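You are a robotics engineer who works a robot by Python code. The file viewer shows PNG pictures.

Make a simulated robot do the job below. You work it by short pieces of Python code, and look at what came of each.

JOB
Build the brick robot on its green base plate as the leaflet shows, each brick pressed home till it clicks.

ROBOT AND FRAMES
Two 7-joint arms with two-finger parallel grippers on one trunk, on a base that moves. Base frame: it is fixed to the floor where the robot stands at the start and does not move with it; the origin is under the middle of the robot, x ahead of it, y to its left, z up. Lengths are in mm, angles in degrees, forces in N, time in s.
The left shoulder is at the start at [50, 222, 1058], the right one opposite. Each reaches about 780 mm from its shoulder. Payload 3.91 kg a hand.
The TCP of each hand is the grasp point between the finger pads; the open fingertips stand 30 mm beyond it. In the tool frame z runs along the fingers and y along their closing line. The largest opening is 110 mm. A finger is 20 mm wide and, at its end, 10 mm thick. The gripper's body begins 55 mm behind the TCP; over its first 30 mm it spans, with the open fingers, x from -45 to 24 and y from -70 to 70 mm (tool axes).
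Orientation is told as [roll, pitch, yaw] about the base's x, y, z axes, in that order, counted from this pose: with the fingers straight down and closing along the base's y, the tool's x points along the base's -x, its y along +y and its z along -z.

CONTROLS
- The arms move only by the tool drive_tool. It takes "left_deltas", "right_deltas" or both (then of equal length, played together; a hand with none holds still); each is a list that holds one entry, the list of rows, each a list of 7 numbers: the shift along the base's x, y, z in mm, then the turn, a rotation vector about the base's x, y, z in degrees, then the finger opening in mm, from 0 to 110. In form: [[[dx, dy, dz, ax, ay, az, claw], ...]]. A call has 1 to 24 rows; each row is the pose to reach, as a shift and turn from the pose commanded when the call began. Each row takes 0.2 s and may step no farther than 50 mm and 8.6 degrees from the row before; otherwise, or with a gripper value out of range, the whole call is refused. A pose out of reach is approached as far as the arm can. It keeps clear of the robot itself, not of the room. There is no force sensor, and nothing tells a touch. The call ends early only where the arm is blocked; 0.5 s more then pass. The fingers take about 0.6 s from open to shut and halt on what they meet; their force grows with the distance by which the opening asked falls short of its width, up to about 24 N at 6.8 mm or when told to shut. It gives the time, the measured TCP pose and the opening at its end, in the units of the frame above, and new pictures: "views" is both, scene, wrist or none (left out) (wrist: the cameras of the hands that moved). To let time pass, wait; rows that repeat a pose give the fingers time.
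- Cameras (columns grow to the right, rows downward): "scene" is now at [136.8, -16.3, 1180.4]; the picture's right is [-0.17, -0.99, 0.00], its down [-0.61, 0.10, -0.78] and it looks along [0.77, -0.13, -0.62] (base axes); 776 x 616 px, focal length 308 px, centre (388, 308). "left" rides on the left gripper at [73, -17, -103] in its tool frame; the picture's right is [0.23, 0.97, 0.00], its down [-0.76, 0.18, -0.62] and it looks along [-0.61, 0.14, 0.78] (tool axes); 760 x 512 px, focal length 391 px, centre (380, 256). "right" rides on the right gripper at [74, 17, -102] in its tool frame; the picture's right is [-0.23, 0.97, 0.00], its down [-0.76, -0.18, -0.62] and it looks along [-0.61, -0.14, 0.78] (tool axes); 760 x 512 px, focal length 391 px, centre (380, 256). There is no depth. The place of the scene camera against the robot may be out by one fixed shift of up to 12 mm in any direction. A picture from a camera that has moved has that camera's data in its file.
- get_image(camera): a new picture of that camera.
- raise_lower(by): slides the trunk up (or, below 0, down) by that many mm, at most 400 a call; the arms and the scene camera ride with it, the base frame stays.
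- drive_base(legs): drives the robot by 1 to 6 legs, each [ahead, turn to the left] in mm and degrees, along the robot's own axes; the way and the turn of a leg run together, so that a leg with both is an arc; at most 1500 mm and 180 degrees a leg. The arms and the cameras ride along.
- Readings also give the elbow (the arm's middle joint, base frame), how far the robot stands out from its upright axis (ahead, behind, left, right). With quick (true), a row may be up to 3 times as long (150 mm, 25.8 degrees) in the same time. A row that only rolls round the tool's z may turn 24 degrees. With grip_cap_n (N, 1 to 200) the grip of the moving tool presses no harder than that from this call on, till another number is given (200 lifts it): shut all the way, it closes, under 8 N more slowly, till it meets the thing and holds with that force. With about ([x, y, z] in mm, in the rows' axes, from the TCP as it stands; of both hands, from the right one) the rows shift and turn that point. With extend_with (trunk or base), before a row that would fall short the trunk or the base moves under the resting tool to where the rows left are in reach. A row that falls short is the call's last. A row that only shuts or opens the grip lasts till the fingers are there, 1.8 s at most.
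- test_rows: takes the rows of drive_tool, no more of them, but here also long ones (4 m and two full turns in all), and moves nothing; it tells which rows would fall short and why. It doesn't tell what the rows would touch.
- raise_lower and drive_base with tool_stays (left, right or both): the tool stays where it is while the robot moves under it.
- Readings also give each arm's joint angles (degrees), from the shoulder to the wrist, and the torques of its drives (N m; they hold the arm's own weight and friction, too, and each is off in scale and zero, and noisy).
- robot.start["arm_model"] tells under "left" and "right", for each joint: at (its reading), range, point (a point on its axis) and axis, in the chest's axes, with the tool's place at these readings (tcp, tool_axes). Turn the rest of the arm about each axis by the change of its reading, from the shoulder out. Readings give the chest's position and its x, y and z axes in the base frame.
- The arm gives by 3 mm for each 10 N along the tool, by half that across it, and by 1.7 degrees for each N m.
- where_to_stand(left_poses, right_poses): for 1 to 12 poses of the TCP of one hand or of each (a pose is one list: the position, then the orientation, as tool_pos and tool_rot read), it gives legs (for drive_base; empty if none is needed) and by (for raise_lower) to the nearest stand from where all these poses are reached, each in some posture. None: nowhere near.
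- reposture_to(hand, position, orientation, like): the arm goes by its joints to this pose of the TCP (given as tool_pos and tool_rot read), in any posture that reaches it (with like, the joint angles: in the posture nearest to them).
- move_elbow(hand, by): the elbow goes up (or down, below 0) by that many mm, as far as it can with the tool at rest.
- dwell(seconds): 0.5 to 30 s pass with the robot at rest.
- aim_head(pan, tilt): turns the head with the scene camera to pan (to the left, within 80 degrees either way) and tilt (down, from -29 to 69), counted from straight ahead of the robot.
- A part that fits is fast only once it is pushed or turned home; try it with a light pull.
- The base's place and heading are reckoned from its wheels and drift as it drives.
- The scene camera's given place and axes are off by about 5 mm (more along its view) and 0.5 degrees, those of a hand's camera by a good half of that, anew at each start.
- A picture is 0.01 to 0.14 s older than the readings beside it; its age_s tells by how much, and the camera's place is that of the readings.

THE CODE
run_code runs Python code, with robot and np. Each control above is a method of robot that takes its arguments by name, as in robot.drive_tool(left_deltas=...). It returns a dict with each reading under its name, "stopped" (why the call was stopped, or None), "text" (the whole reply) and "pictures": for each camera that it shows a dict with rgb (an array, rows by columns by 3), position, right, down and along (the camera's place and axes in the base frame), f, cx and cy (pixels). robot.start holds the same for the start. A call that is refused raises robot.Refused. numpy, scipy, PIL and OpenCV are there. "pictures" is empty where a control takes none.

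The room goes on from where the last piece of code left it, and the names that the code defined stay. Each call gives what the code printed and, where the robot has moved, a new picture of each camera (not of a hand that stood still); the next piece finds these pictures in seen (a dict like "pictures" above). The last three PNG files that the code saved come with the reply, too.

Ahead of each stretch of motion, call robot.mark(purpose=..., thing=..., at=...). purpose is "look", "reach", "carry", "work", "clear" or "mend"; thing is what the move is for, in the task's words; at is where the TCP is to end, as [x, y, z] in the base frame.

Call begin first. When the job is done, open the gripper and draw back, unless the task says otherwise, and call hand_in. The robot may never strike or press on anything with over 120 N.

Request:
begin()

```text
The code runs in /workdir/runs/start0.
clock: 0.0
left_tool_pos: [383.6, 195.8, 1096.3]
left_tool_rot: [0.1, 0.1, 0.1]
left_grip_width: 110.2
left_joint angles: [114.8, 44.9, -77.3, 100.6, 115.0, -115.2, 63.5]
left_joint torques: [11.14, -0.65, 4.64, -1.1, -0.12, -0.13, 0.04]
left_elbow: [253.3, 418.0, 1156.0]
right_tool_pos: [324.5, -107.2, 1071.8]
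right_tool_rot: [0.0, 0.0, 0.0]
right_grip_width: 109.8
right_joint angles: [104.1, 31.7, -63.7, 112.1, -64.0, 115.2, -90.8]
right_joint torques: [10.63, -0.2, 4.53, -1.92, 0.07, -0.04, 0.04]
right_elbow: [303.2, -360.3, 1132.7]
trunk travel left (down, up): [-300.0, 182.0]
robot x, y, heading: [0.3, -2.5, 0.1]
stands out: [429.0, 293.0, 486.0, 431.0]
chest position: [0.3, 0.2, 1058.3]
chest axes: [[1.0, 0.0, 0.0], [0.0, 1.0, 0.0], [0.0, 0.0, 1.0]]
head pan, tilt: [-9.6, 38.5]
at 0 s; pictures: scene, right, left
```

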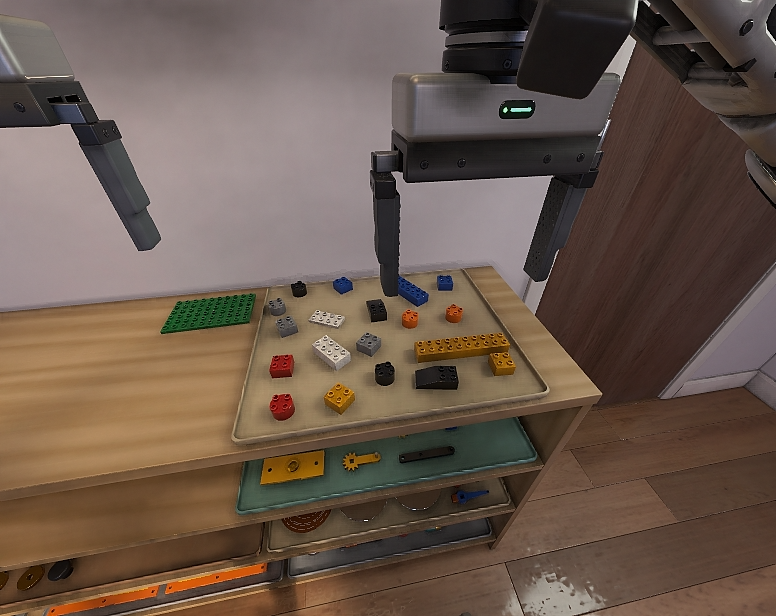

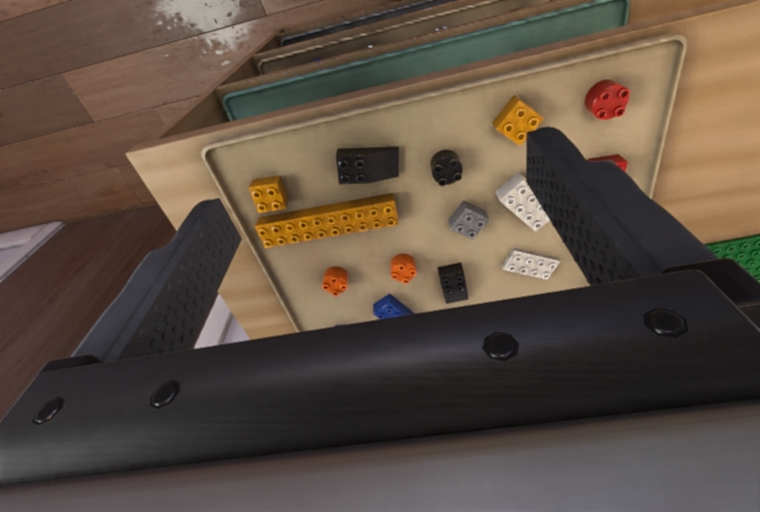

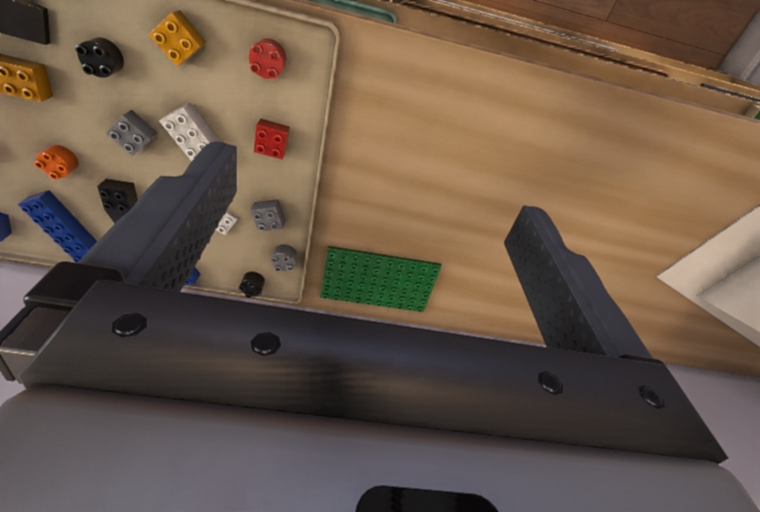

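```python
import pickle, os
from PIL import Image
print(os.getcwd())
print(robot.start.keys())
print(robot.start['arm_model'])
S0=robot.start['pictures']
for k,v in S0.items():
    print(k,{a:b for a,b in v.items() if a!='rgb'})
robot.mark(purpose="look", thing="leaflet", at=[383.6,195.8,1096.3])
r=robot.aim_head(pan=40,tilt=35)
print(r['text'])
S1=r['pictures']['scene']
```

```text
/workdir/runs/start0
dict_keys(['stopped', 'text', 'clock', 'left_tool_pos', 'left_tool_rot', 'left_grip_width', 'left_joint angles', 'left_joint torques', 'left_elbow', 'right_tool_pos', 'right_tool_rot', 'right_grip_width', 'right_joint angles', 'right_joint torques', 'right_elbow', 'trunk travel left (down, up)', 'robot x, y, heading', 'stands out', 'chest position', 'chest axes', 'head pan, tilt', 'pictures', 'arm_model'])
{'left': {'at': [114.78, 44.88, -77.26, 100.63, 115.03, -115.17, 63.54], 'range': [[-66.0, 170.0], [-23.0, 147.0], [-147.0, 147.0], [2.0, 144.0], [-164.0, 164.0], [-115.0, 115.0], [-172.0, 172.0]], 'point': [[50.0, 157.8, 0.0], [50.0, 222.2, 0.0], [107.4, 285.2, 26.5], [252.1, 418.4, 98.2], [304.0, 355.1, 145.0], [383.3, 196.6, 228.3], [383.2, 196.6, 173.3]], 'axis': [[0.0, -1.0, 0.0], [-0.4191, 0.0, 0.9079], [-0.6434, -0.7056, -0.297], [0.5501, -0.1563, -0.8204], [-0.4046, 0.8094, -0.4255], [-0.8947, -0.4468, 0.0009], [0.0007, 0.0007, 1.0]], 'slides': [False, False, False, False, False, False, False], 'tcp': [383.1, 196.5, 38.3], 'tool_axes': [[-1.0, -0.0013, 0.0007], [-0.0013, 1.0, -0.0007], [-0.0007, -0.0007, -1.0]]}, 'right': {'at': [104.13, 31.7, -63.69, 112.06, -63.96, 115.16, -90.82], 'range': [[-66.0, 170.0], [-23.0, 147.0], [-147.0, 147.0], [2.0, 144.0], [-164.0, 164.0], [-115.0, 115.0], [-172.0, 172.0]], 'point': [[50.0, -157.8, 0.0], [50.0, -222.2, 0.0], [123.7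, -269.2, 18.5], [302.5, -363.4, 72.7], [321.6, -284.1, 120.0], [324.2, -107.0, 203.6], [324.2, -106.9, 148.6]], 'axis': [[0.0, -1.0, 0.0], [0.2441, 0.0, -0.9697], [0.8251, -0.5255, 0.2077], [-0.4447, -0.3771, 0.8124], [0.0132, 0.9042, 0.427], [-0.9999, 0.0147, -0.0001], [0.0002, 0.002, -1.0]], 'slides': [False, False, False, False, False, False, False], 'tcp': [324.3, -106.6, 13.6], 'tool_axes': [[-1.0, 0.0004, -0.0002], [0.0004, 1.0, 0.002], [0.0002, 0.002, -1.0]]}}
scene {'position': array([ 136.8,  -16.3, 1180.4]), 'right': array([-0.1661, -0.9861,  0.    ]), 'down': array([-0.6138,  0.1034, -0.7827]), 'along': array([ 0.7718, -0.13  , -0.6224]), 'f': 307.9, 'cx': 388.0, 'cy': 308.0, 'age_s': 0.043}
right {'position': array([ 250.9,  -91.5, 1174. ]), 'right': array([0.227 , 0.9739, 0.0019]), 'down': array([ 0.7614, -0.1787,  0.6232]), 'along': array([ 0.6072, -0.1401, -0.7821]), 'f': 391.3, 'cx': 380.0, 'cy': 256.0, 'age_s': 0.019}
left {'position': array([ 309.5,  179.8, 1198.7]), 'right': array([-2.286e-01,  9.735e-01, -6.000e-04]), 'down': array([0.7608, 0.179 , 0.6238]), 'along': array([ 0.6074,  0.1422, -0.7816]), 'f': 391.3, 'cx': 380.0, 'cy': 256.0, 'age_s': 0.039}
clock: 1.6
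left_tool_pos: [383.6, 195.8, 1096.4]
left_tool_rot: [0.1, 0.1, 0.1]
left_grip_width: 110.2
left_joint angles: [114.8, 44.9, -77.3, 100.6, 115.0, -115.2, 63.5]
left_joint torques: [11.22, -0.8, 4.36, -1.26, -0.16, -0.16, -0.01]
left_elbow: [253.3, 418.0, 1156.0]
right_tool_pos: [324.5, -107.2, 1071.8]
right_tool_rot: [0.0, 0.0, 0.0]
right_grip_width: 109.8
right_joint angles: [104.1, 31.7, -63.7, 112.1, -64.0, 115.2, -90.8]
right_joint torques: [10.62, 0.14, 4.64, -2.26, 0.06, -0.07, 0.04]
right_elbow: [303.2, -360.3, 1132.7]
trunk travel left (down, up): [-300.0, 182.0]
robot x, y, heading: [0.3, -2.5, 0.1]
stands out: [429.0, 293.0, 486.0, 431.0]
chest position: [0.3, 0.2, 1058.3]
chest axes: [[1.0, 0.0, 0.0], [0.0, 1.0, 0.0], [0.0, 0.0, 1.0]]
head pan, tilt: [40.0, 35.1]
at 2 s; pictures: scene
```

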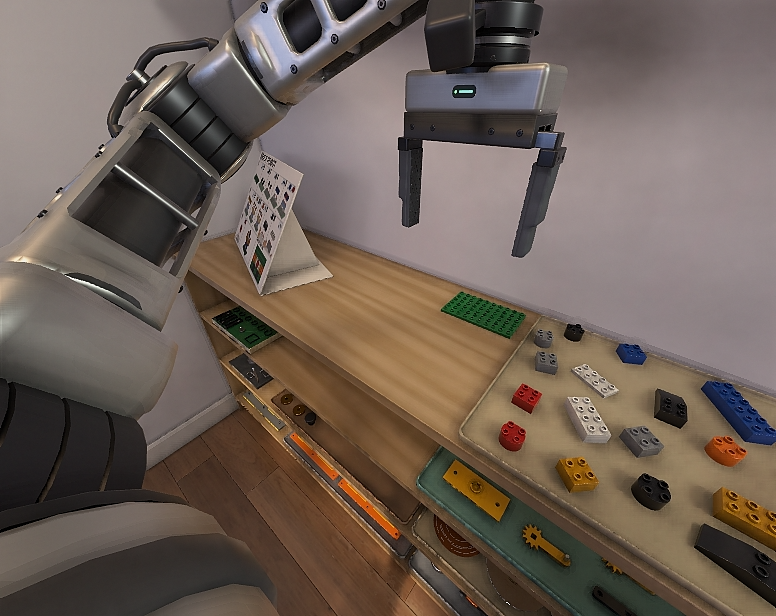

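```python
import cv2
from scipy.spatial.transform import Rotation as Rot
def ray(c,u,v):
    d=c['along']+c['right']*(u-c['cx'])/c['f']+c['down']*(v-c['cy'])/c['f']
    return np.array(c['position'],float), d/np.linalg.norm(d)
def hit(c,u,v,z):
    p,d=ray(c,u,v); return p+d*(z-p[2])/d[2]
def proj(c,P):
    q=np.asarray(P,float)-c['position']
    w=q@c['along']
    return np.stack([c['cx']+c['f']*(q@c['right'])/w, c['cy']+c['f']*(q@c['down'])/w],-1)
def tri(obs):
    A=np.zeros((3,3));b=np.zeros(3)
    for c,u,v in obs:
        p,d=ray(c,u,v);M=np.eye(3)-np.outer(d,d);A+=M;b+=M@p
    P=np.linalg.solve(A,b)
    return P,[np.round(proj(c,P)-[u,v],1) for c,u,v in obs]
def crop(c,box,s,name):
    im=Image.fromarray(c['rgb'] if isinstance(c,dict) else c).crop(box)
    im=im.resize((int(im.width*s),int(im.height*s)),Image.BICUBIC); im.save(name)
sc,L0,R0=S0['scene'],S0['left'],S0['right']
np.set_printoptions(precision=1,suppress=True)
print('red round',tri([(sc,282,402),(L0,266,57),(R0,609,99),(S1,512,432)]))
print('yellow',tri([(sc,339,394),(L0,176,37),(R0,518,121),(S1,577,470)]))
print('plate corners')
print(tri([(sc,161,332),(L0,440,264),(S1,442,309)]))
print(tri([(sc,250,321),(L0,328,247),(S1,511,338)]))
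print(tri([(sc,255,293),(L0,321,297),(S1,527,314)]))
print(tri([(sc,178,301),(L0,424,311),(S1,460,292)]))
crop(S1,(220,135,350,305),6,'a.png')
crop(sc,(220,250,560,450),4,'b.png')
```

```text
red round (array([414.2,  92.4, 801.7]), [array([-2.3,  3.1]), array([-3.8,  0.2]), array([2.2, 6.2]), array([-0.1,  2.7])])
yellow (array([417.1,  10.9, 798.4]), [array([-1.2,  2.7]), array([-4.5,  0.2]), array([2.7, 5.6]), array([-0.8,  3. ])])
plate corners
(array([629.4, 337.3, 783.2]), [array([-1. , -0.1]), array([-1.9,  0.9]), array([-0.8,  0.6])])
(array([644.6, 181.6, 773.3]), [array([-0.9,  0.6]), array([-2.5,  1.7]), array([-1. ,  0.5])])
(array([736.1, 184.8, 779.8]), [array([-0.7, -0. ]), array([-2.6,  1.7]), array([-1.5,  1. ])])
(array([733. , 346.3, 776.3]), [array([-1.6,  1.4]), array([-2. ,  1.7]), array([0. , 0.1])])
at 2 s; pictures: a.png, b.png
```

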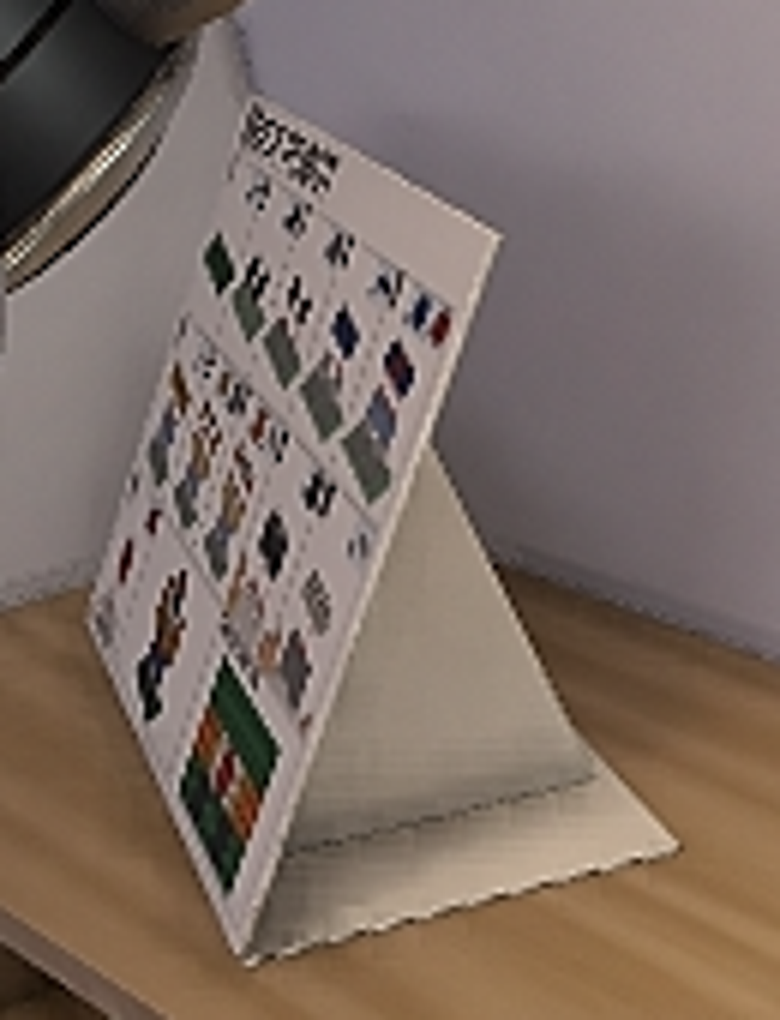

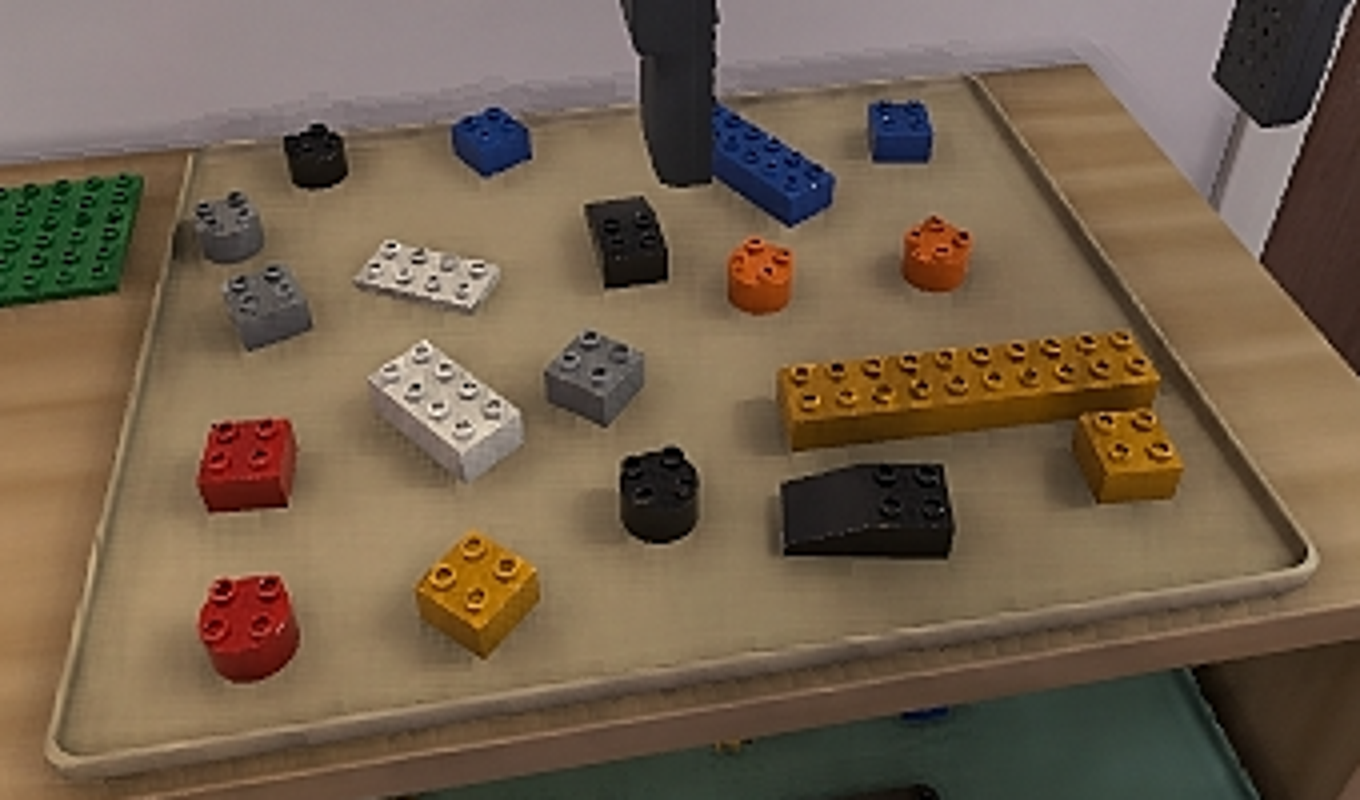

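```python
for n,(u,v) in dict(br=(261,295),bl=(234,239),back=(333,276)).items(): print(n,hit(S1,u,v,775))
print(tri([(S1,333,276),(L0,657,277)]))
br=hit(S1,261,295,775); bl=hit(S1,234,239,775)
e=(bl-br); e/=np.linalg.norm(e)
# top right: in plane through br perpendicular to e
p,d=ray(S1,303,174); t=((br-p)@e)/(d@e); tr=p+t*d; print('tr',tr, np.linalg.norm(tr-br))
p,d=ray(S1,261,151); t=((bl-p)@e)/(d@e); tl=p+t*d; print('tl',tl, np.linalg.norm(tl-bl))
for n,(u,v) in dict(fr=(602,395),fl=(0,492),brr=(495,266),bl=(0,312)).items(): print(n,hit(sc,u,v,775))
print(hit(S1,188,268,775),hit(S1,270,322,775))
```

```text
br [406.7 717.6 775. ]
bl [ 541.8 1107.   775. ]
back [585.6 653.5 775. ]
(array([583.9, 652.7, 776.6]), [array([-0.3, -0.2]), array([-0.9, -0.1])])
tr [ 548.1  668.5 1039.3] 303.73319886802125
tl [ 682.5 1058.2 1034.4] 299.1210174929275
fr [ 368.9 -394.1  775. ]
fl [365.2 420.4 775. ]
brr [ 764. -399.  775.]
bl [760.5 697.6 775. ]
[ 351.2 1005.5  775. ] [359.4 604.2 775. ]
at 2 s; pictures: none, as the robot has not moved
```

```python
from scipy.optimize import least_squares
AM=robot.start['arm_model']
RB=np.array([[-1,0,0],[0,1,0],[0,0,-1.]])
def rpy2R(r): return Rot.from_euler('xyz',r,degrees=True).as_matrix()@RB
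def R2rpy(R): return Rot.from_matrix(R@RB.T).as_euler('xyz',degrees=True)
def fk(h,q,full=False):
    m=AM[h]; R=np.eye(3); t=np.zeros(3); pts=[]
    for i in range(7):
        a=np.array(m['axis'][i]); a=a/np.linalg.norm(a); p=np.array(m['point'][i])
        pts.append(R@p+t)
        Ri=Rot.from_rotvec(a*np.radians(q[i]-m['at'][i])).as_matrix()
        t=R@(p-Ri@p)+t; R=R@Ri
    P=R@np.array(m['tcp'])+t; T=R@np.array(m['tool_axes']).T
    return (P,T,pts) if full else (P,T)
def ik(h,P,T,q0=None,margin=3):
    m=AM[h]; rg=np.array(m['range']); q0=np.array(m['at'] if q0 is None else q0)
    lo,hi=rg[:,0]+margin,rg[:,1]-margin
    def f(q):
        p,t=fk(h,q)
        return np.r_[p-P,Rot.from_matrix(t@T.T).as_rotvec()*300,0.003*(q-q0)]
    s=least_squares(f,np.clip(q0,lo+.1,hi-.1),bounds=(lo,hi),max_nfev=60)
    return s.x,np.linalg.norm(s.fun[:6])
for h in ['left','right']:
    pts=np.array(AM[h]['point']); print(np.linalg.norm(pts[3]-pts[1]),np.linalg.norm(pts[5]-pts[3]))
    q=np.array(AM[h]['at']); q[3]=2; p=fk(h,q,True)[2]; print(np.linalg.norm(p[5]-p[1]))
bricks=dict(redR=(282,402),red=(282,362),grey1=(286,323),greyR=(277,303),blackR1=(298,285),blue1=(343,282),wplate=(327,317),white=(331,347),yel1=(339,394),grey2=(368,340),blackR2=(385,369),slope1=(376,307),slope2=(446,373),or1=(410,315),or2=(454,310),blue6=(410,287),blue2=(445,279),yel10=(462,343),yel2=(502,359))
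for k,(u,v) in bricks.items(): print(k,hit(sc,u,v,798))
poses=[[680,262,800,0,0,0],[680,262,1000,0,0,0],[710,-230,800,0,0,0],[450,-280,800,0,0,0],[414,92,800,0,0,0]]
print(robot.where_to_stand(left_poses=poses)['text'])
print(robot.where_to_stand(right_poses=poses)['text'])
print(robot.where_to_stand(left_poses=poses[:2])['text'])
```

```text
298.29865906503835 288.67748440084483
586.2201612863194
298.29344612310877 288.69821613581195
586.2393362133498
redR [421.6  90.7 798. ]
red [499.9  98.3 798. ]
grey1 [598.2 100.5 798. ]
greyR [664.7 124.1 798. ]
blackR1 [724.2  85.8 798. ]
blue1 [719.6 -12.6 798. ]
wplate [603.   24.2 798. ]
white [520.9  18.5 798. ]
yel1 [421.8   9.1 798. ]
grey2 [527.4 -46.3 798. ]
blackR2 [457.4 -65.4 798. ]
slope1 [618.2 -73.  798. ]
slope2 [ 433.4 -159.   798. ]
or1 [ 582.4 -134.6  798. ]
or2 [ 583.  -223.9  798. ]
blue6 [ 675.6 -155.8  798. ]
blue2 [ 693.6 -240.9  798. ]
yel10 [ 492.7 -207.3  798. ]
yel2 [ 446.3 -259.3  798. ]
legs: [[0.0, -90.0], [75.0, 0.0], [0.0, 30.0]]
by: 0.0
legs: [[0.0, -90.0], [-75.0, 0.0], [0.0, 150.0]]
by: 0.0
legs: [[0.0, -90.0], [-150.0, 0.0], [0.0, 30.0]]
by: 0.0
at 2 s; pictures: scene
```

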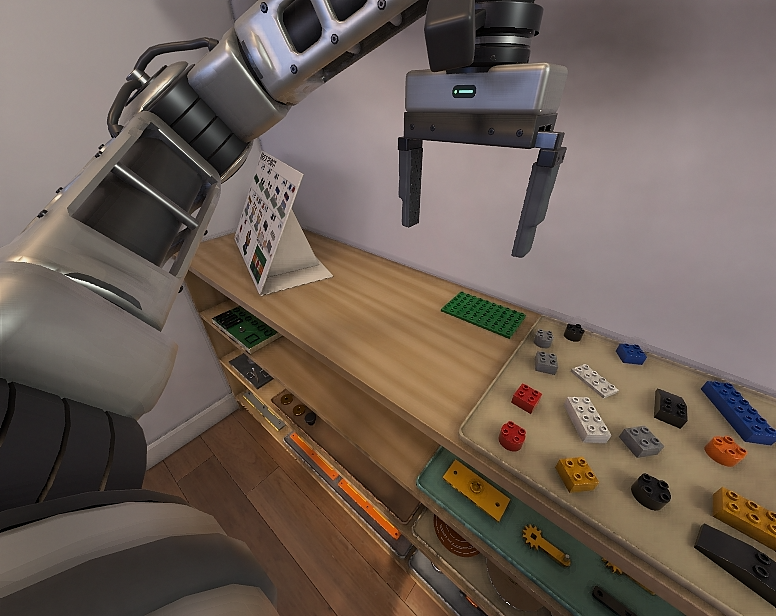

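```python
from scipy.optimize import minimize
def nrm(v): v=np.array(v,float); return v/np.linalg.norm(v)
def camtool(c,pos,rot):
    T=rpy2R(rot); return T.T@(c['position']-np.array(pos)), T.T@np.stack([c['right'],c['down'],c['along']],1)
CT={'left':camtool(L0,robot.start['left_tool_pos'],robot.start['left_tool_rot']),'right':camtool(R0,robot.start['right_tool_pos'],robot.start['right_tool_rot'])}
def mkcam(h,P,T,ct=None):
    p,M=(ct or CT[h]); W=T@M
    return dict(position=P+T@p,right=W[:,0],down=W[:,1],along=W[:,2],f=391.3,cx=380.,cy=256.)
CH=np.array([0.3,0.2,1058.3])
ex=bl-br; ey=tr-br; nl=nrm(np.cross(ey,ex)); nl*=-np.sign(nl[0]); print(nl)
G=np.array([br+s*ex+t*ey for s in np.linspace(0,1,5) for t in np.linspace(0,0.9,4)])
maskL=np.ones((512,760),np.uint8)
cv2.fillPoly(maskL,[np.array([(0,330),(55,262),(150,180),(212,140),(238,145),(238,195),(185,290),(545,345),(503,243),(525,204),(580,252),(660,360),(760,420),(760,512),(0,512)])],0)
maskL[0]=0;maskL[:,0]=0;maskL[:,-1]=0
from scipy.ndimage import distance_transform_edt as edt, map_coordinates
big=np.pad(maskL,400); SD=edt(big)-edt(1-big)
def cost(q,G=G,verbose=False):
    P,T,pts=fk('left',q,True); P=P+CH; c=mkcam('left',P,T)
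    uv=proj(c,G); sd=map_coordinates(SD,[uv[:,1]+400,uv[:,0]+400],order=1,mode='nearest')
    J1=proj(c,G+nrm(ex))-uv; J2=proj(c,G+nrm(ey))-uv
    res=np.array([np.linalg.svd(np.stack([a,b]))[1][1] for a,b in zip(J1,J2)])
    tips=[P+T@np.array([0,y,30]) for y in(-65,65)]
    cl=min((t-br)@nl for t in tips)
    if verbose: print(P,R2rpy(T),c['position'],'res',res.min(),res.mean(),'sd',sd.min(),'clear',cl, 'elbow',pts[3]+CH)
    behind=np.clip(50-(G-c['position'])@c['along'],0,None).sum()
    return -res.min()-0.5*res.mean()+0.002*np.sum(np.clip(6-sd,0,None))+0.02*max(0,70-cl)+0.01*behind+2e-6*np.sum((q-np.array(AM['left']['at']))**2)
rg=np.array(AM['left']['range']); bnds=[(a+8,b-8) for a,b in rg]; bnds[3]=(15,136)
outs=[]
for roll in [0,90,180,270]:
    zt=nrm([0.9,0.05,-0.4]); x0=nrm(np.cross([0,1,0],zt)); T=np.stack([x0,np.cross(zt,x0),zt],1)@Rot.from_euler('z',roll,degrees=True).as_matrix()
    q,e=ik('left',np.array([360,780,980])-CH,T)
    s=minimize(cost,q,method='Powell',bounds=bnds,options=dict(maxfev=1500)) if False else minimize(cost,q,method='SLSQP',bounds=bnds,options=dict(maxiter=200,eps=0.05,ftol=1e-7))
    print(roll,e,s.fun,s.x); cost(s.x,verbose=True); outs.append(s.x)
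```

```text
[-0.8  0.3  0.5]
0 0.0011649294047425829 -0.5531380969823639 [ 115.6  105.1 -112.8   36.8  143.   -72.2  -79.2]
[256.9 772.7 905.6] [ -7.4 -58.6   3.9] [130.4 761.7 896.1] res 0.342188958841962 0.7145816142237298 sd -32.319245103316604 clear 159.8852389356389 elbow [  -0.3  514.5 1025.5]
90 0.0017741648523915113 -0.4446151465860009 [ 124.5  103.8 -116.8   30.5  135.7  -52.8 -160.1]
[239.1 857.6 909. ] [ 61.1  -0.  -67.5] [120.9 889.  944.6] res 0.704890565359872 0.8836441937796058 sd -86.37368630383787 clear 211.85688078597764 elbow [  11.1  515.7 1020.4]
180 0.00023333687904417594 -0.7917664340330063 [114.7 108.4 -91.   30.2 149.8 -59.6 105.8]
[ 197.6  861.8 1029.2] [ 67.1  80.7 -92.7] [  96.7  853.5 1106.6] res 0.5584012940023215 0.7607642244619296 sd -37.99604179618204 clear 286.2593288863392 elbow [ -17.5  511.2 1026.8]
270 0.0006396428674811589 -0.5475640612174956 [124.6 114.1 -88.5  34.3 151.1 -85.3  22. ]
[ 176.6  776.2 1044.7] [-97.4  15.9  84. ] [  66.3  716.5 1067.3] res 0.3441185578388145 0.645739904161597 sd -26.204081608555676 clear 274.42932557197963 elbow [ -35.   502.2 1000.1]
at 2 s; pictures: none, as the robot has not moved
```

```python
def grid(s0,s1,t0,t1): return np.array([br+s*ex+t*ey for s in np.linspace(s0,s1,4) for t in np.linspace(t0,t1,4)])
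sol={}
for nm,g in dict(farTop=grid(.45,1,.3,.9),nearTop=grid(0,.55,.3,.9),far=grid(.5,1,0,.9),near=grid(0,.5,0,.9),top=grid(0,1,.33,.9),bot=grid(0,1,0,.36)).items():
  for i in [1,2]:
    zt=nrm([0.9,0.15,-0.3]); x0=nrm(np.cross([0,1,0],zt)); T=np.stack([x0,np.cross(zt,x0),zt],1)@Rot.from_euler('z',90*i,degrees=True).as_matrix()
    q,e=ik('left',np.array([360,800,980])-CH,T)
    s=minimize(lambda q:cost(q,g),q,method='SLSQP',bounds=bnds,options=dict(maxiter=200,eps=0.05,ftol=1e-8))
    print(nm,i,round(s.fun,2),s.x); cost(s.x,g,verbose=True); sol[nm,i]=s.x
```

```text
farTop 1 -1.22 [ 140.3   90.5 -134.2   27.5  121.7  -42.3 -163.4]
[316.4 879.2 973. ] [ 56.4  24.7 -70.8] [ 211.6  894.8 1043.7] res 0.9300410128673301 1.0236496535898008 sd -17.742393689823942 clear 184.57621830903375 elbow [  68.4  520.1 1058.3]
farTop 2 -15.77 [ 87.7  72.5 -87.5  15.1  37.5  54.8 -25.4]
[ 460.   780.7 1145.8] [119.7   0.6 -80.2] [ 367.4  840.8 1082.2] res 2.964798568150377 76.63501762469502 sd -635.491935432701 clear 92.22250576016012 elbow [ 158.9  500.2 1054.8]
nearTop 1 -1.65 [ 144.5   88.1 -132.9   36.7  123.   -50.8 -162.9]
[ 392.3  806.  1016.1] [ 58.6  21.2 -85.7] [ 293.   853.5 1080.2] res 1.2808710593896693 1.3929736947580897 sd -17.09121549395701 clear 121.6939878891071 elbow [  75.6  519.4 1070.4]
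nearTop 2 -1.35 [ 79.9  93.6 -85.2  36.8  -5.9  46.3 -82.8]
[ 377.   807.4 1017. ] [  10.9   80.4 -158.2] [ 286.3  808.6 1106.5] res 0.9495666635038416 1.2621923545719187 sd -34.07865019279894 clear 117.18547898133673 elbow [  52.   520.7 1059.8]
far 1 -1.26 [ 139.1   98.1 -134.1   29.5  121.8  -43.6 -161.9]
[270.5 876.6 901. ] [ 52.9  17.8 -69. ] [165.5 896.  970.6] res 0.9536212849532208 1.0261034608626085 sd -28.992108237024695 clear 187.49975387217765 elbow [  42.5  519.1 1028.1]
far 2 -1.07 [ 82.   92.2 -87.3  27.4   6.3  49.8 -60.6]
[ 346.3  839.2 1048.2] [ 89.6  58.  -75.3] [ 234.   863.5 1103.3] res 0.9687711712394105 1.0400623264655657 sd -58.275534341985804 clear 187.2830541305366 elbow [  58.8  520.6 1058.1]
near 1 -1.64 [ 143.3   92.3 -134.1   39.7  124.5  -50.1 -163.7]
[381.5 800.7 973.5] [ 57.3  18.5 -86.8] [ 283.9  852.5 1037. ] res 1.3122818372357214 1.4587200547452182 sd -39.645953838786625 clear 107.58374489673245 elbow [  62.8  520.4 1051.9]
near 2 -0.97 [ 78.2  98.7 -84.9  38.1  -9.9  47.  -81.8]
[ 328.6  825.9 1009.2] [  -4.3   76.3 -170.1] [ 245.8  819.6 1105.8] res 0.778504691564896 1.1350074774959014 sd -51.81150833579106 clear 154.33076835360728 elbow [  25.9  519.6 1065.2]
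top 1 -1.03 [ 114.5   77.5 -105.5   15.8  113.6  -70.2 -113.7]
[359.5 805.3 977.1] [ 37.1 -17.1 -53.1] [ 244.7  834.5 1024.1] res 0.9754848207325093 1.18241766447548 sd -99.09623576451273 clear 136.71237668441862 elbow [ 128.2  508.8 1088. ]
top 2 -0.95 [ 82.3  94.7 -83.   35.1  -6.2  51.9 -91.4]
[ 362.5  804.9 1043.6] [-46.7  81.9 140.9] [ 267.8  799.8 1128.7] res 0.6654915275764861 1.008520173477355 sd -21.55591027620464 clear 140.75745840903153 elbow [  46.3  520.7 1061.3]
bot 1 -1.11 [ 132.4   99.1 -126.5   17.   128.5  -69.5 -148.4]
[202.1 838.6 875.8] [ 45.8 -12.9 -63.7] [ 88.5 878.2 917.7] res 0.8664847653028004 0.9393805332625351 sd -27.93514119546444 clear 225.17553093052902 elbow [  35.4  518.8 1028.6]
bot 2 -1.15 [ 77.7  93.4 -95.1  15.2   8.5  80.2 -81.1]
[ 276.7  800.8 1013. ] [  50.6   75.7 -130.3] [ 187.7  833.5 1098.1] res 0.8826907379833694 0.9556345118314985 sd -5.928959073922121 clear 208.91594070492116 elbow [  52.1  520.7 1056.1]
at 2 s; pictures: none, as the robot has not moved
```

```python
from scipy.spatial.transform import Slerp
from scipy.ndimage import gaussian_filter1d
ST={'r':r}
CMD={h:[np.array(r[h+'_tool_pos']),rpy2R(r[h+'_tool_rot']),110.] for h in('left','right')}
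def meas(h,rr=None):
    rr=rr or ST['r']; return np.array(rr[h+'_tool_pos']),rpy2R(rr[h+'_tool_rot'])
def sync(h):
    p,T=meas(h); CMD[h][0]=p; CMD[h][1]=T
def plan(h,wps,v=42,w=7.5,blend=0,n=None,ease=True):
    """wps: list of (pos,R or None,grip or None); returns absolute rows"""
    P=[CMD[h][0]];Rs=[CMD[h][1]];g=[CMD[h][2]]
    for p,T,gg in wps:
        P.append(np.array(p,float));Rs.append(Rs[-1] if T is None else T);g.append(g[-1] if gg is None else gg)
    P=np.array(P);RR=Rot.from_matrix(np.array(Rs))
    seg=[max(np.linalg.norm(P[i+1]-P[i])/v,np.degrees((RR[i+1]*RR[i].inv()).magnitude())/w,1e-3) for i in range(len(P)-1)]
    s=np.r_[0,np.cumsum(seg)];L=s[-1]
    N=n or max(1,int(np.ceil(L+(1.5 if ease and L>1 else 0))))
    # trapezoid
    if ease and N>2:
        vel=np.ones(N);vel[0]=vel[-1]=0.45
        if N>5: vel[1]=vel[-2]=0.85
    else: vel=np.ones(N)
    u=np.cumsum(vel)/vel.sum()*L; u[-1]=L
    sl=Slerp(s,RR)
    def pos(x):
        if blend<=0: return np.array([np.interp(x,s,P[:,k]) for k in range(3)])
        b=min(blend,x,L-x); xs=np.linspace(x-b,x+b,21)
        return np.array([np.interp(xs,s,P[:,k]).mean() for k in range(3)])
    return [(pos(x),sl(min(x,L)).as_matrix(),float(np.interp(x,s,g))) for x in u]
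def todelta(h,rows):
    p0,T0,_=CMD[h]
    return [[*map(float,p-p0),*map(float,Rot.from_matrix(T@T0.T).as_rotvec(degrees=True)),float(g)] for p,T,g in rows]
def test(h,rows):
    return robot.test_rows(**{h+'_deltas':[todelta(h,rows)]})['text']
LOG=[]
def play(h,rows,views='none',**kw):
    while rows:
        part,rows=rows[:24],rows[24:]
        a=dict(kw); 
        if views!='none' and not rows: a['views']=views
        rr=robot.drive_tool(**{h+'_deltas':[todelta(h,part)]},**a)
        ST['r']=rr; CMD[h]=[part[-1][0].copy(),part[-1][1].copy(),part[-1][2]]
        LOG.append((h,[x.copy() if hasattr(x,'copy') else x for x in CMD[h]],{k:v for k,v in rr.items() if k!='pictures'}))
        if rr['stopped']:
            print('STOPPED',rr['stopped']); print(rr['text']); break
    p,T=meas(h)
    print(h,'at',p,'rpy',R2rpy(T),'grip',rr[h+'_grip_width'],'err',p-CMD[h][0],'t',rr['clock'])
    return rr
Tl=rpy2R([57,21,-77])
rows=plan('left',[([340,850,985],Tl,110)],v=48)
print(len(rows)); print(test('left',rows))
```

```text
16
every row is in reach
at 2 s; pictures: scene
```

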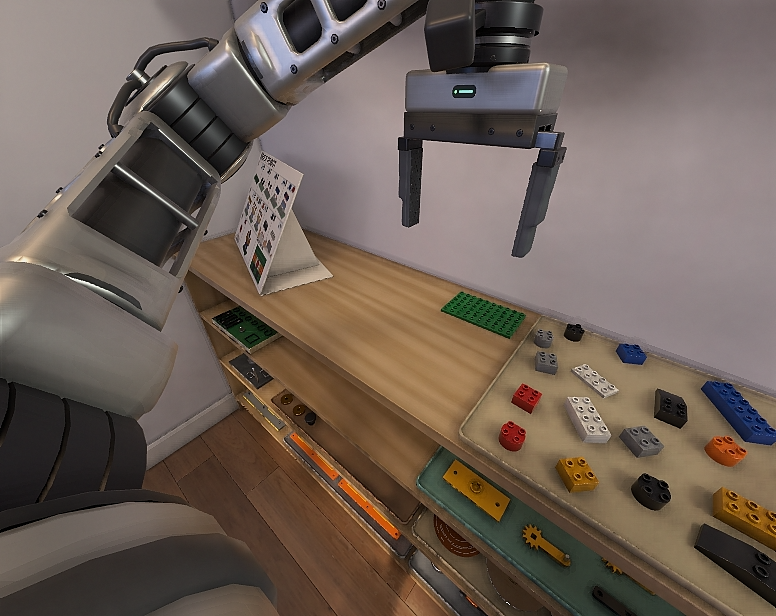

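```python
robot.mark(purpose="look", thing="leaflet", at=[340,850,985])
rr=play('left',rows,views='both')
print(rr['left_joint angles'],rr['left_elbow'])
LF1=rr['pictures']['left']
def rectify(c,name,s=3,box=(0,1,0,1),corn=None):
    W=int(420*s*(box[1]-box[0]));H=int(297*s*(box[3]-box[2]))
    ss,tt=np.meshgrid(np.linspace(box[1],box[0],W),np.linspace(box[3],box[2],H))
    P=br+ss[...,None]*ex+tt[...,None]*ey
    uv=proj(c,P).astype(np.float32)
    im=cv2.remap(c['rgb'],uv[...,0],uv[...,1],cv2.INTER_CUBIC); Image.fromarray(im).save(name); return im
rectify(LF1,'a.png',3,(-.05,1.05,-.05,1.05));
```

```text
left at [338.1 849.8 985.9] rpy [ 56.6  21.2 -77.4] grip 110.2 err [-1.9 -0.2  0.9] t 5.2
[134.7, 91.1, -123.6, 31.2, 120.2, -48.5, -163.2] [63.6, 519.4, 1060.1]
at 5 s; pictures: scene, left, a.png
```

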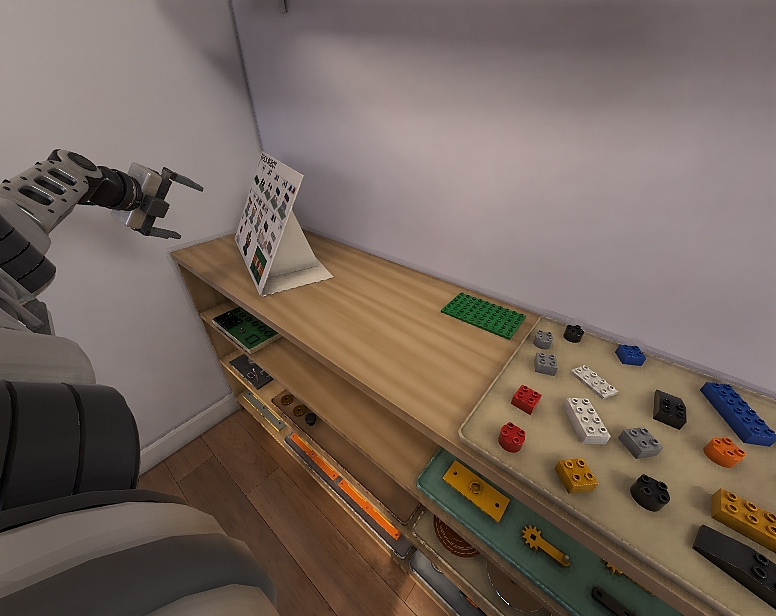

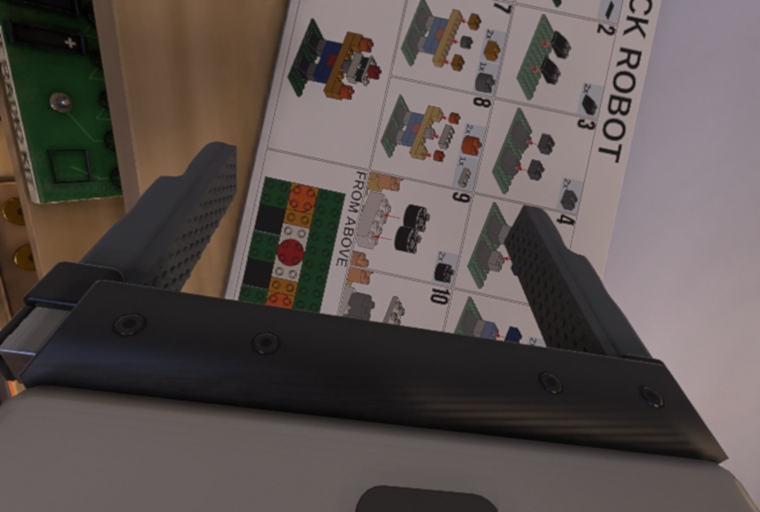

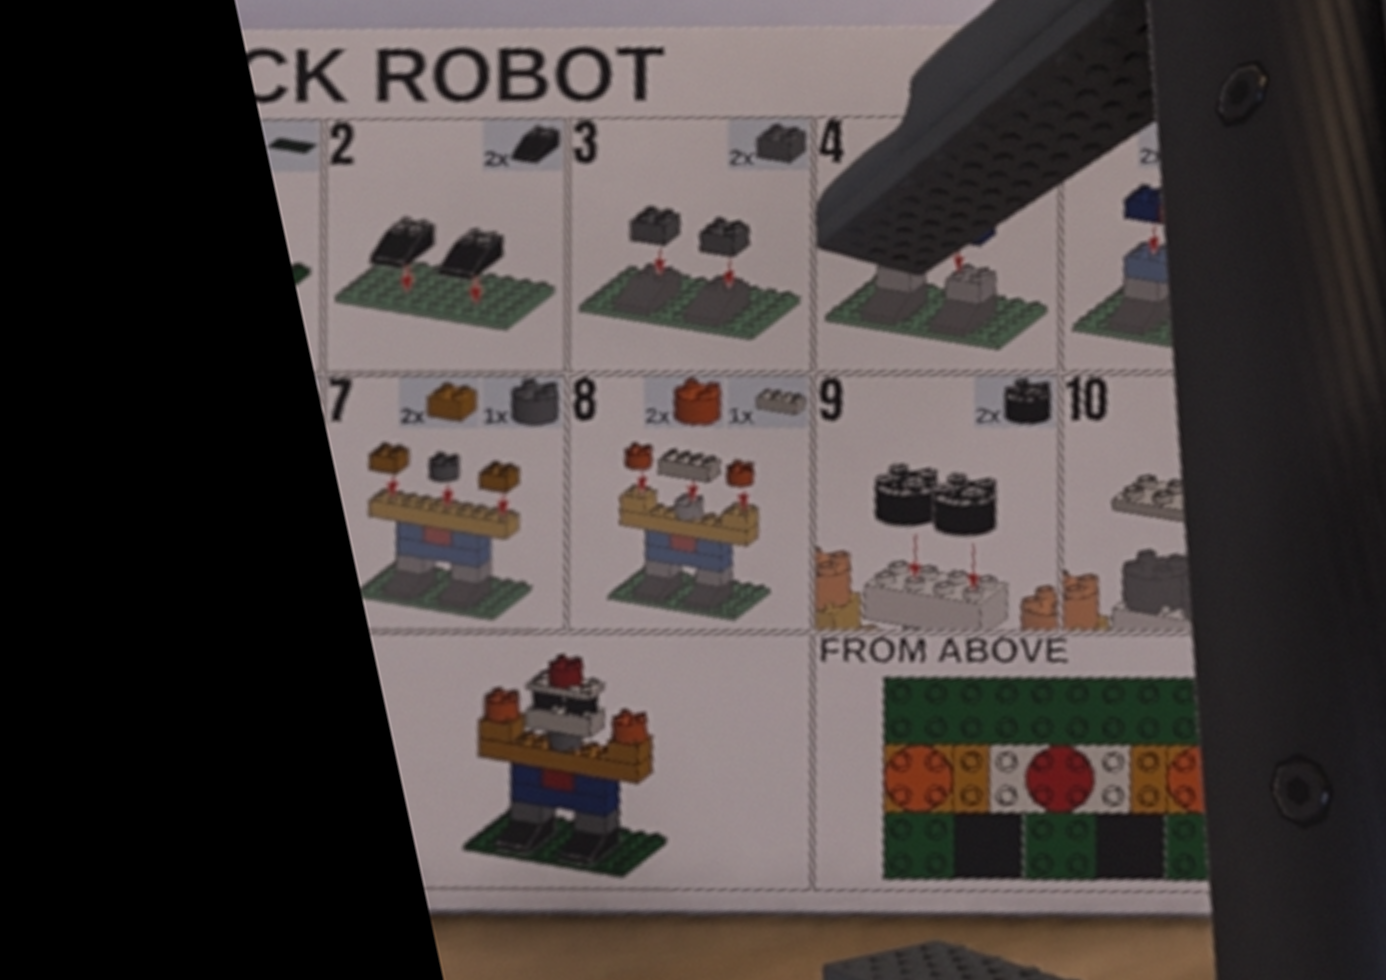

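```python
S2=rr['pictures']['scene']
rectify(LF1,'a.png',6,(0.1,0.72,0.0,0.62));
robot.mark(purpose="look", thing="room for the base at the shelf", at=[338,850,986])
r2=robot.aim_head(pan=0,tilt=69); ST['r']=r2
S3=r2['pictures']['scene']; print({a:b for a,b in S3.items() if a!='rgb'}); print(r2['stands out'])
```

```text
{'position': array([ 101.5,    0.1, 1139.8]), 'right': array([ 0., -1.,  0.]), 'down': array([-0.9, -0. , -0.4]), 'along': array([ 0.4,  0. , -0.9]), 'f': 307.9, 'cx': 388.0, 'cy': 308.0, 'age_s': 0.03}
[404.0, 293.0, 902.0, 432.0]
at 7 s; pictures: scene, a.png
```

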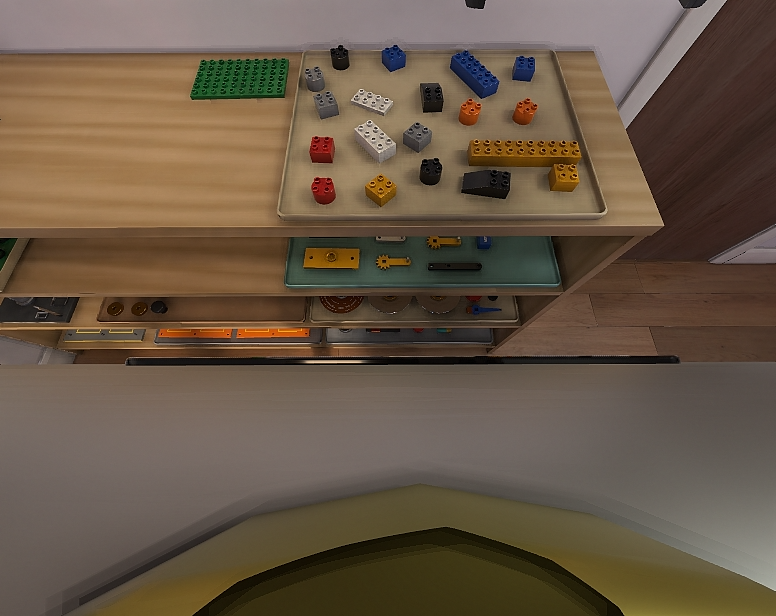

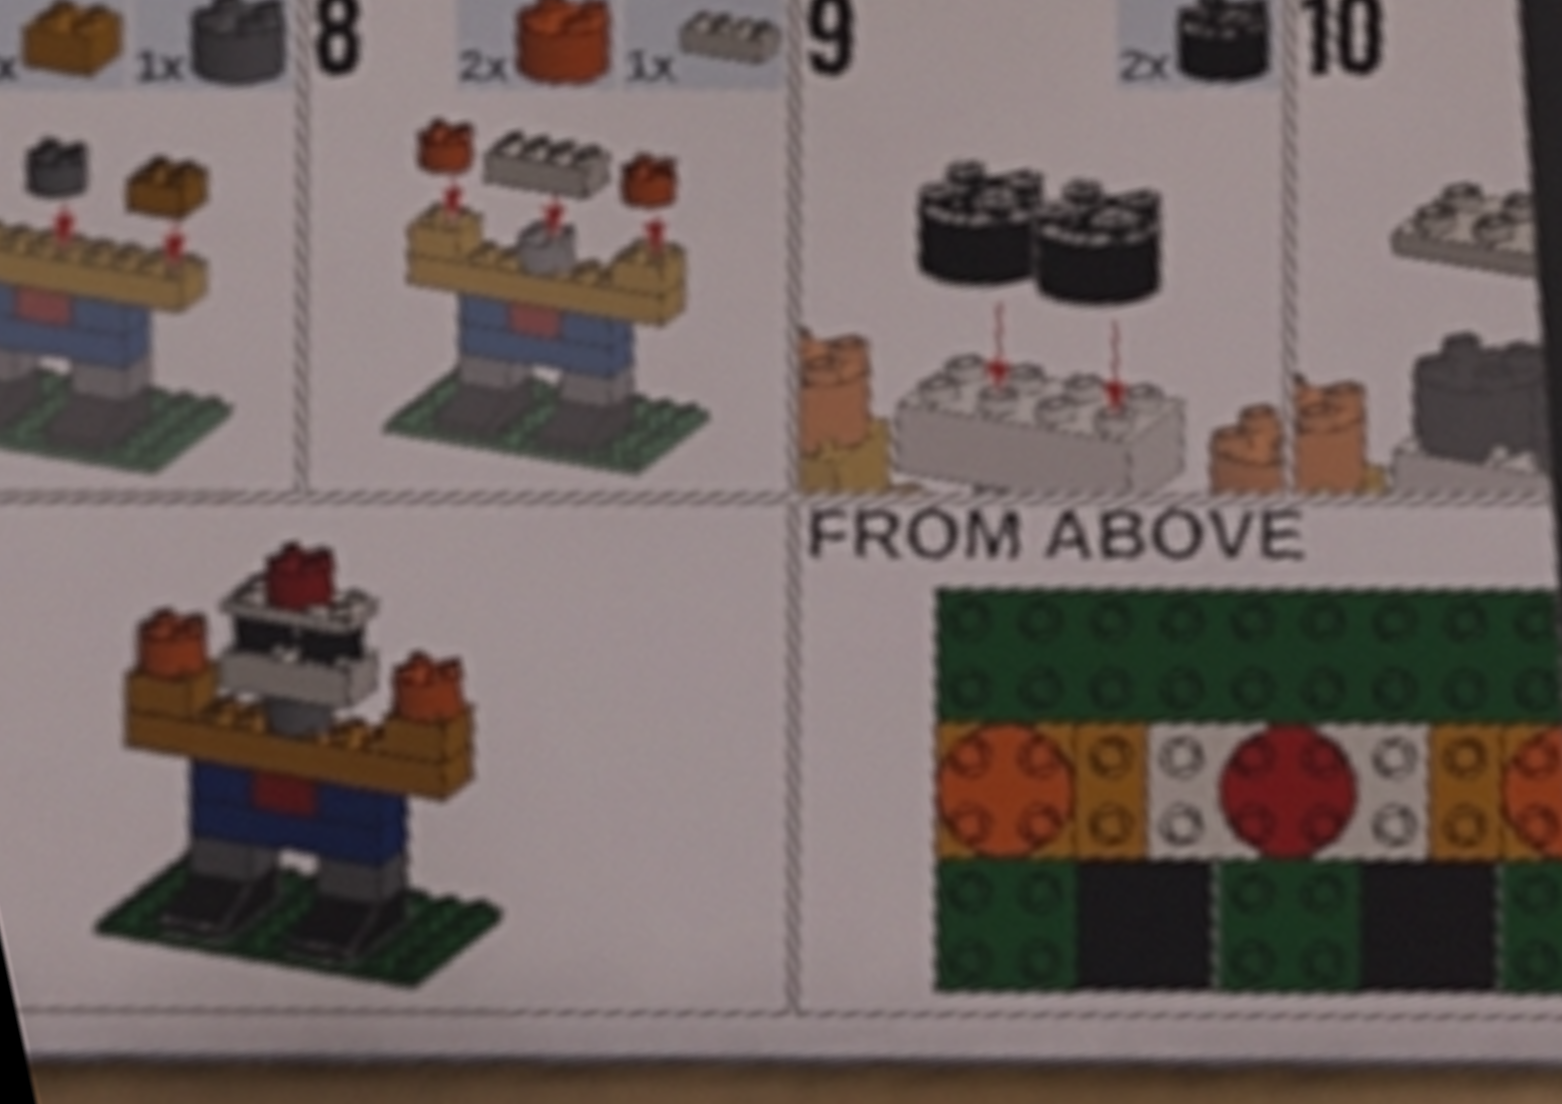

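```python
np.set_printoptions(precision=2,suppress=True)
print('door bottom',hit(S3,680,263,0),hit(sc,620,403,0),hit(sc,680,397,0))
print('skirt',hit(sc,700,394,0),hit(sc,750,386,0),hit(S3,720,263,0),hit(S3,770,263,0))
print('shelf back',hit(S3,100,54,775),hit(S3,594,51,775),'front',hit(S3,662,226,775),hit(S3,20,227,775))
for uv in [(191,98),(285,96),(289,58),(200,59)]: print(hit(S3,*uv,778))
crop(S3,(170,30,630,230),3.2,'a.png')
crop(sc,(340,0,776,440),2.5,'b.png')
crop(S1,(380,0,600,270),4,'c.png')
```

```text
door bottom [  748.92 -1228.27     0.  ] [  761.59 -1165.57     0.  ] [  744.43 -1456.31     0.  ]
skirt [  743.19 -1560.68     0.  ] [  742.36 -1833.14     0.  ] [  749.17 -1396.67     0.  ] [  749.49 -1607.16     0.  ]
shelf back [751.63 539.48 775.  ] [ 761.91 -386.22  775.  ] front [ 368.34 -387.91  775.  ] [365.28 521.38 775.  ]
[627.56 338.59 778.  ]
[632.82 178.06 778.  ]
[735.19 183.24 778.  ]
[732.07 346.41 778.  ]
at 7 s; pictures: a.png, b.png, c.png
```

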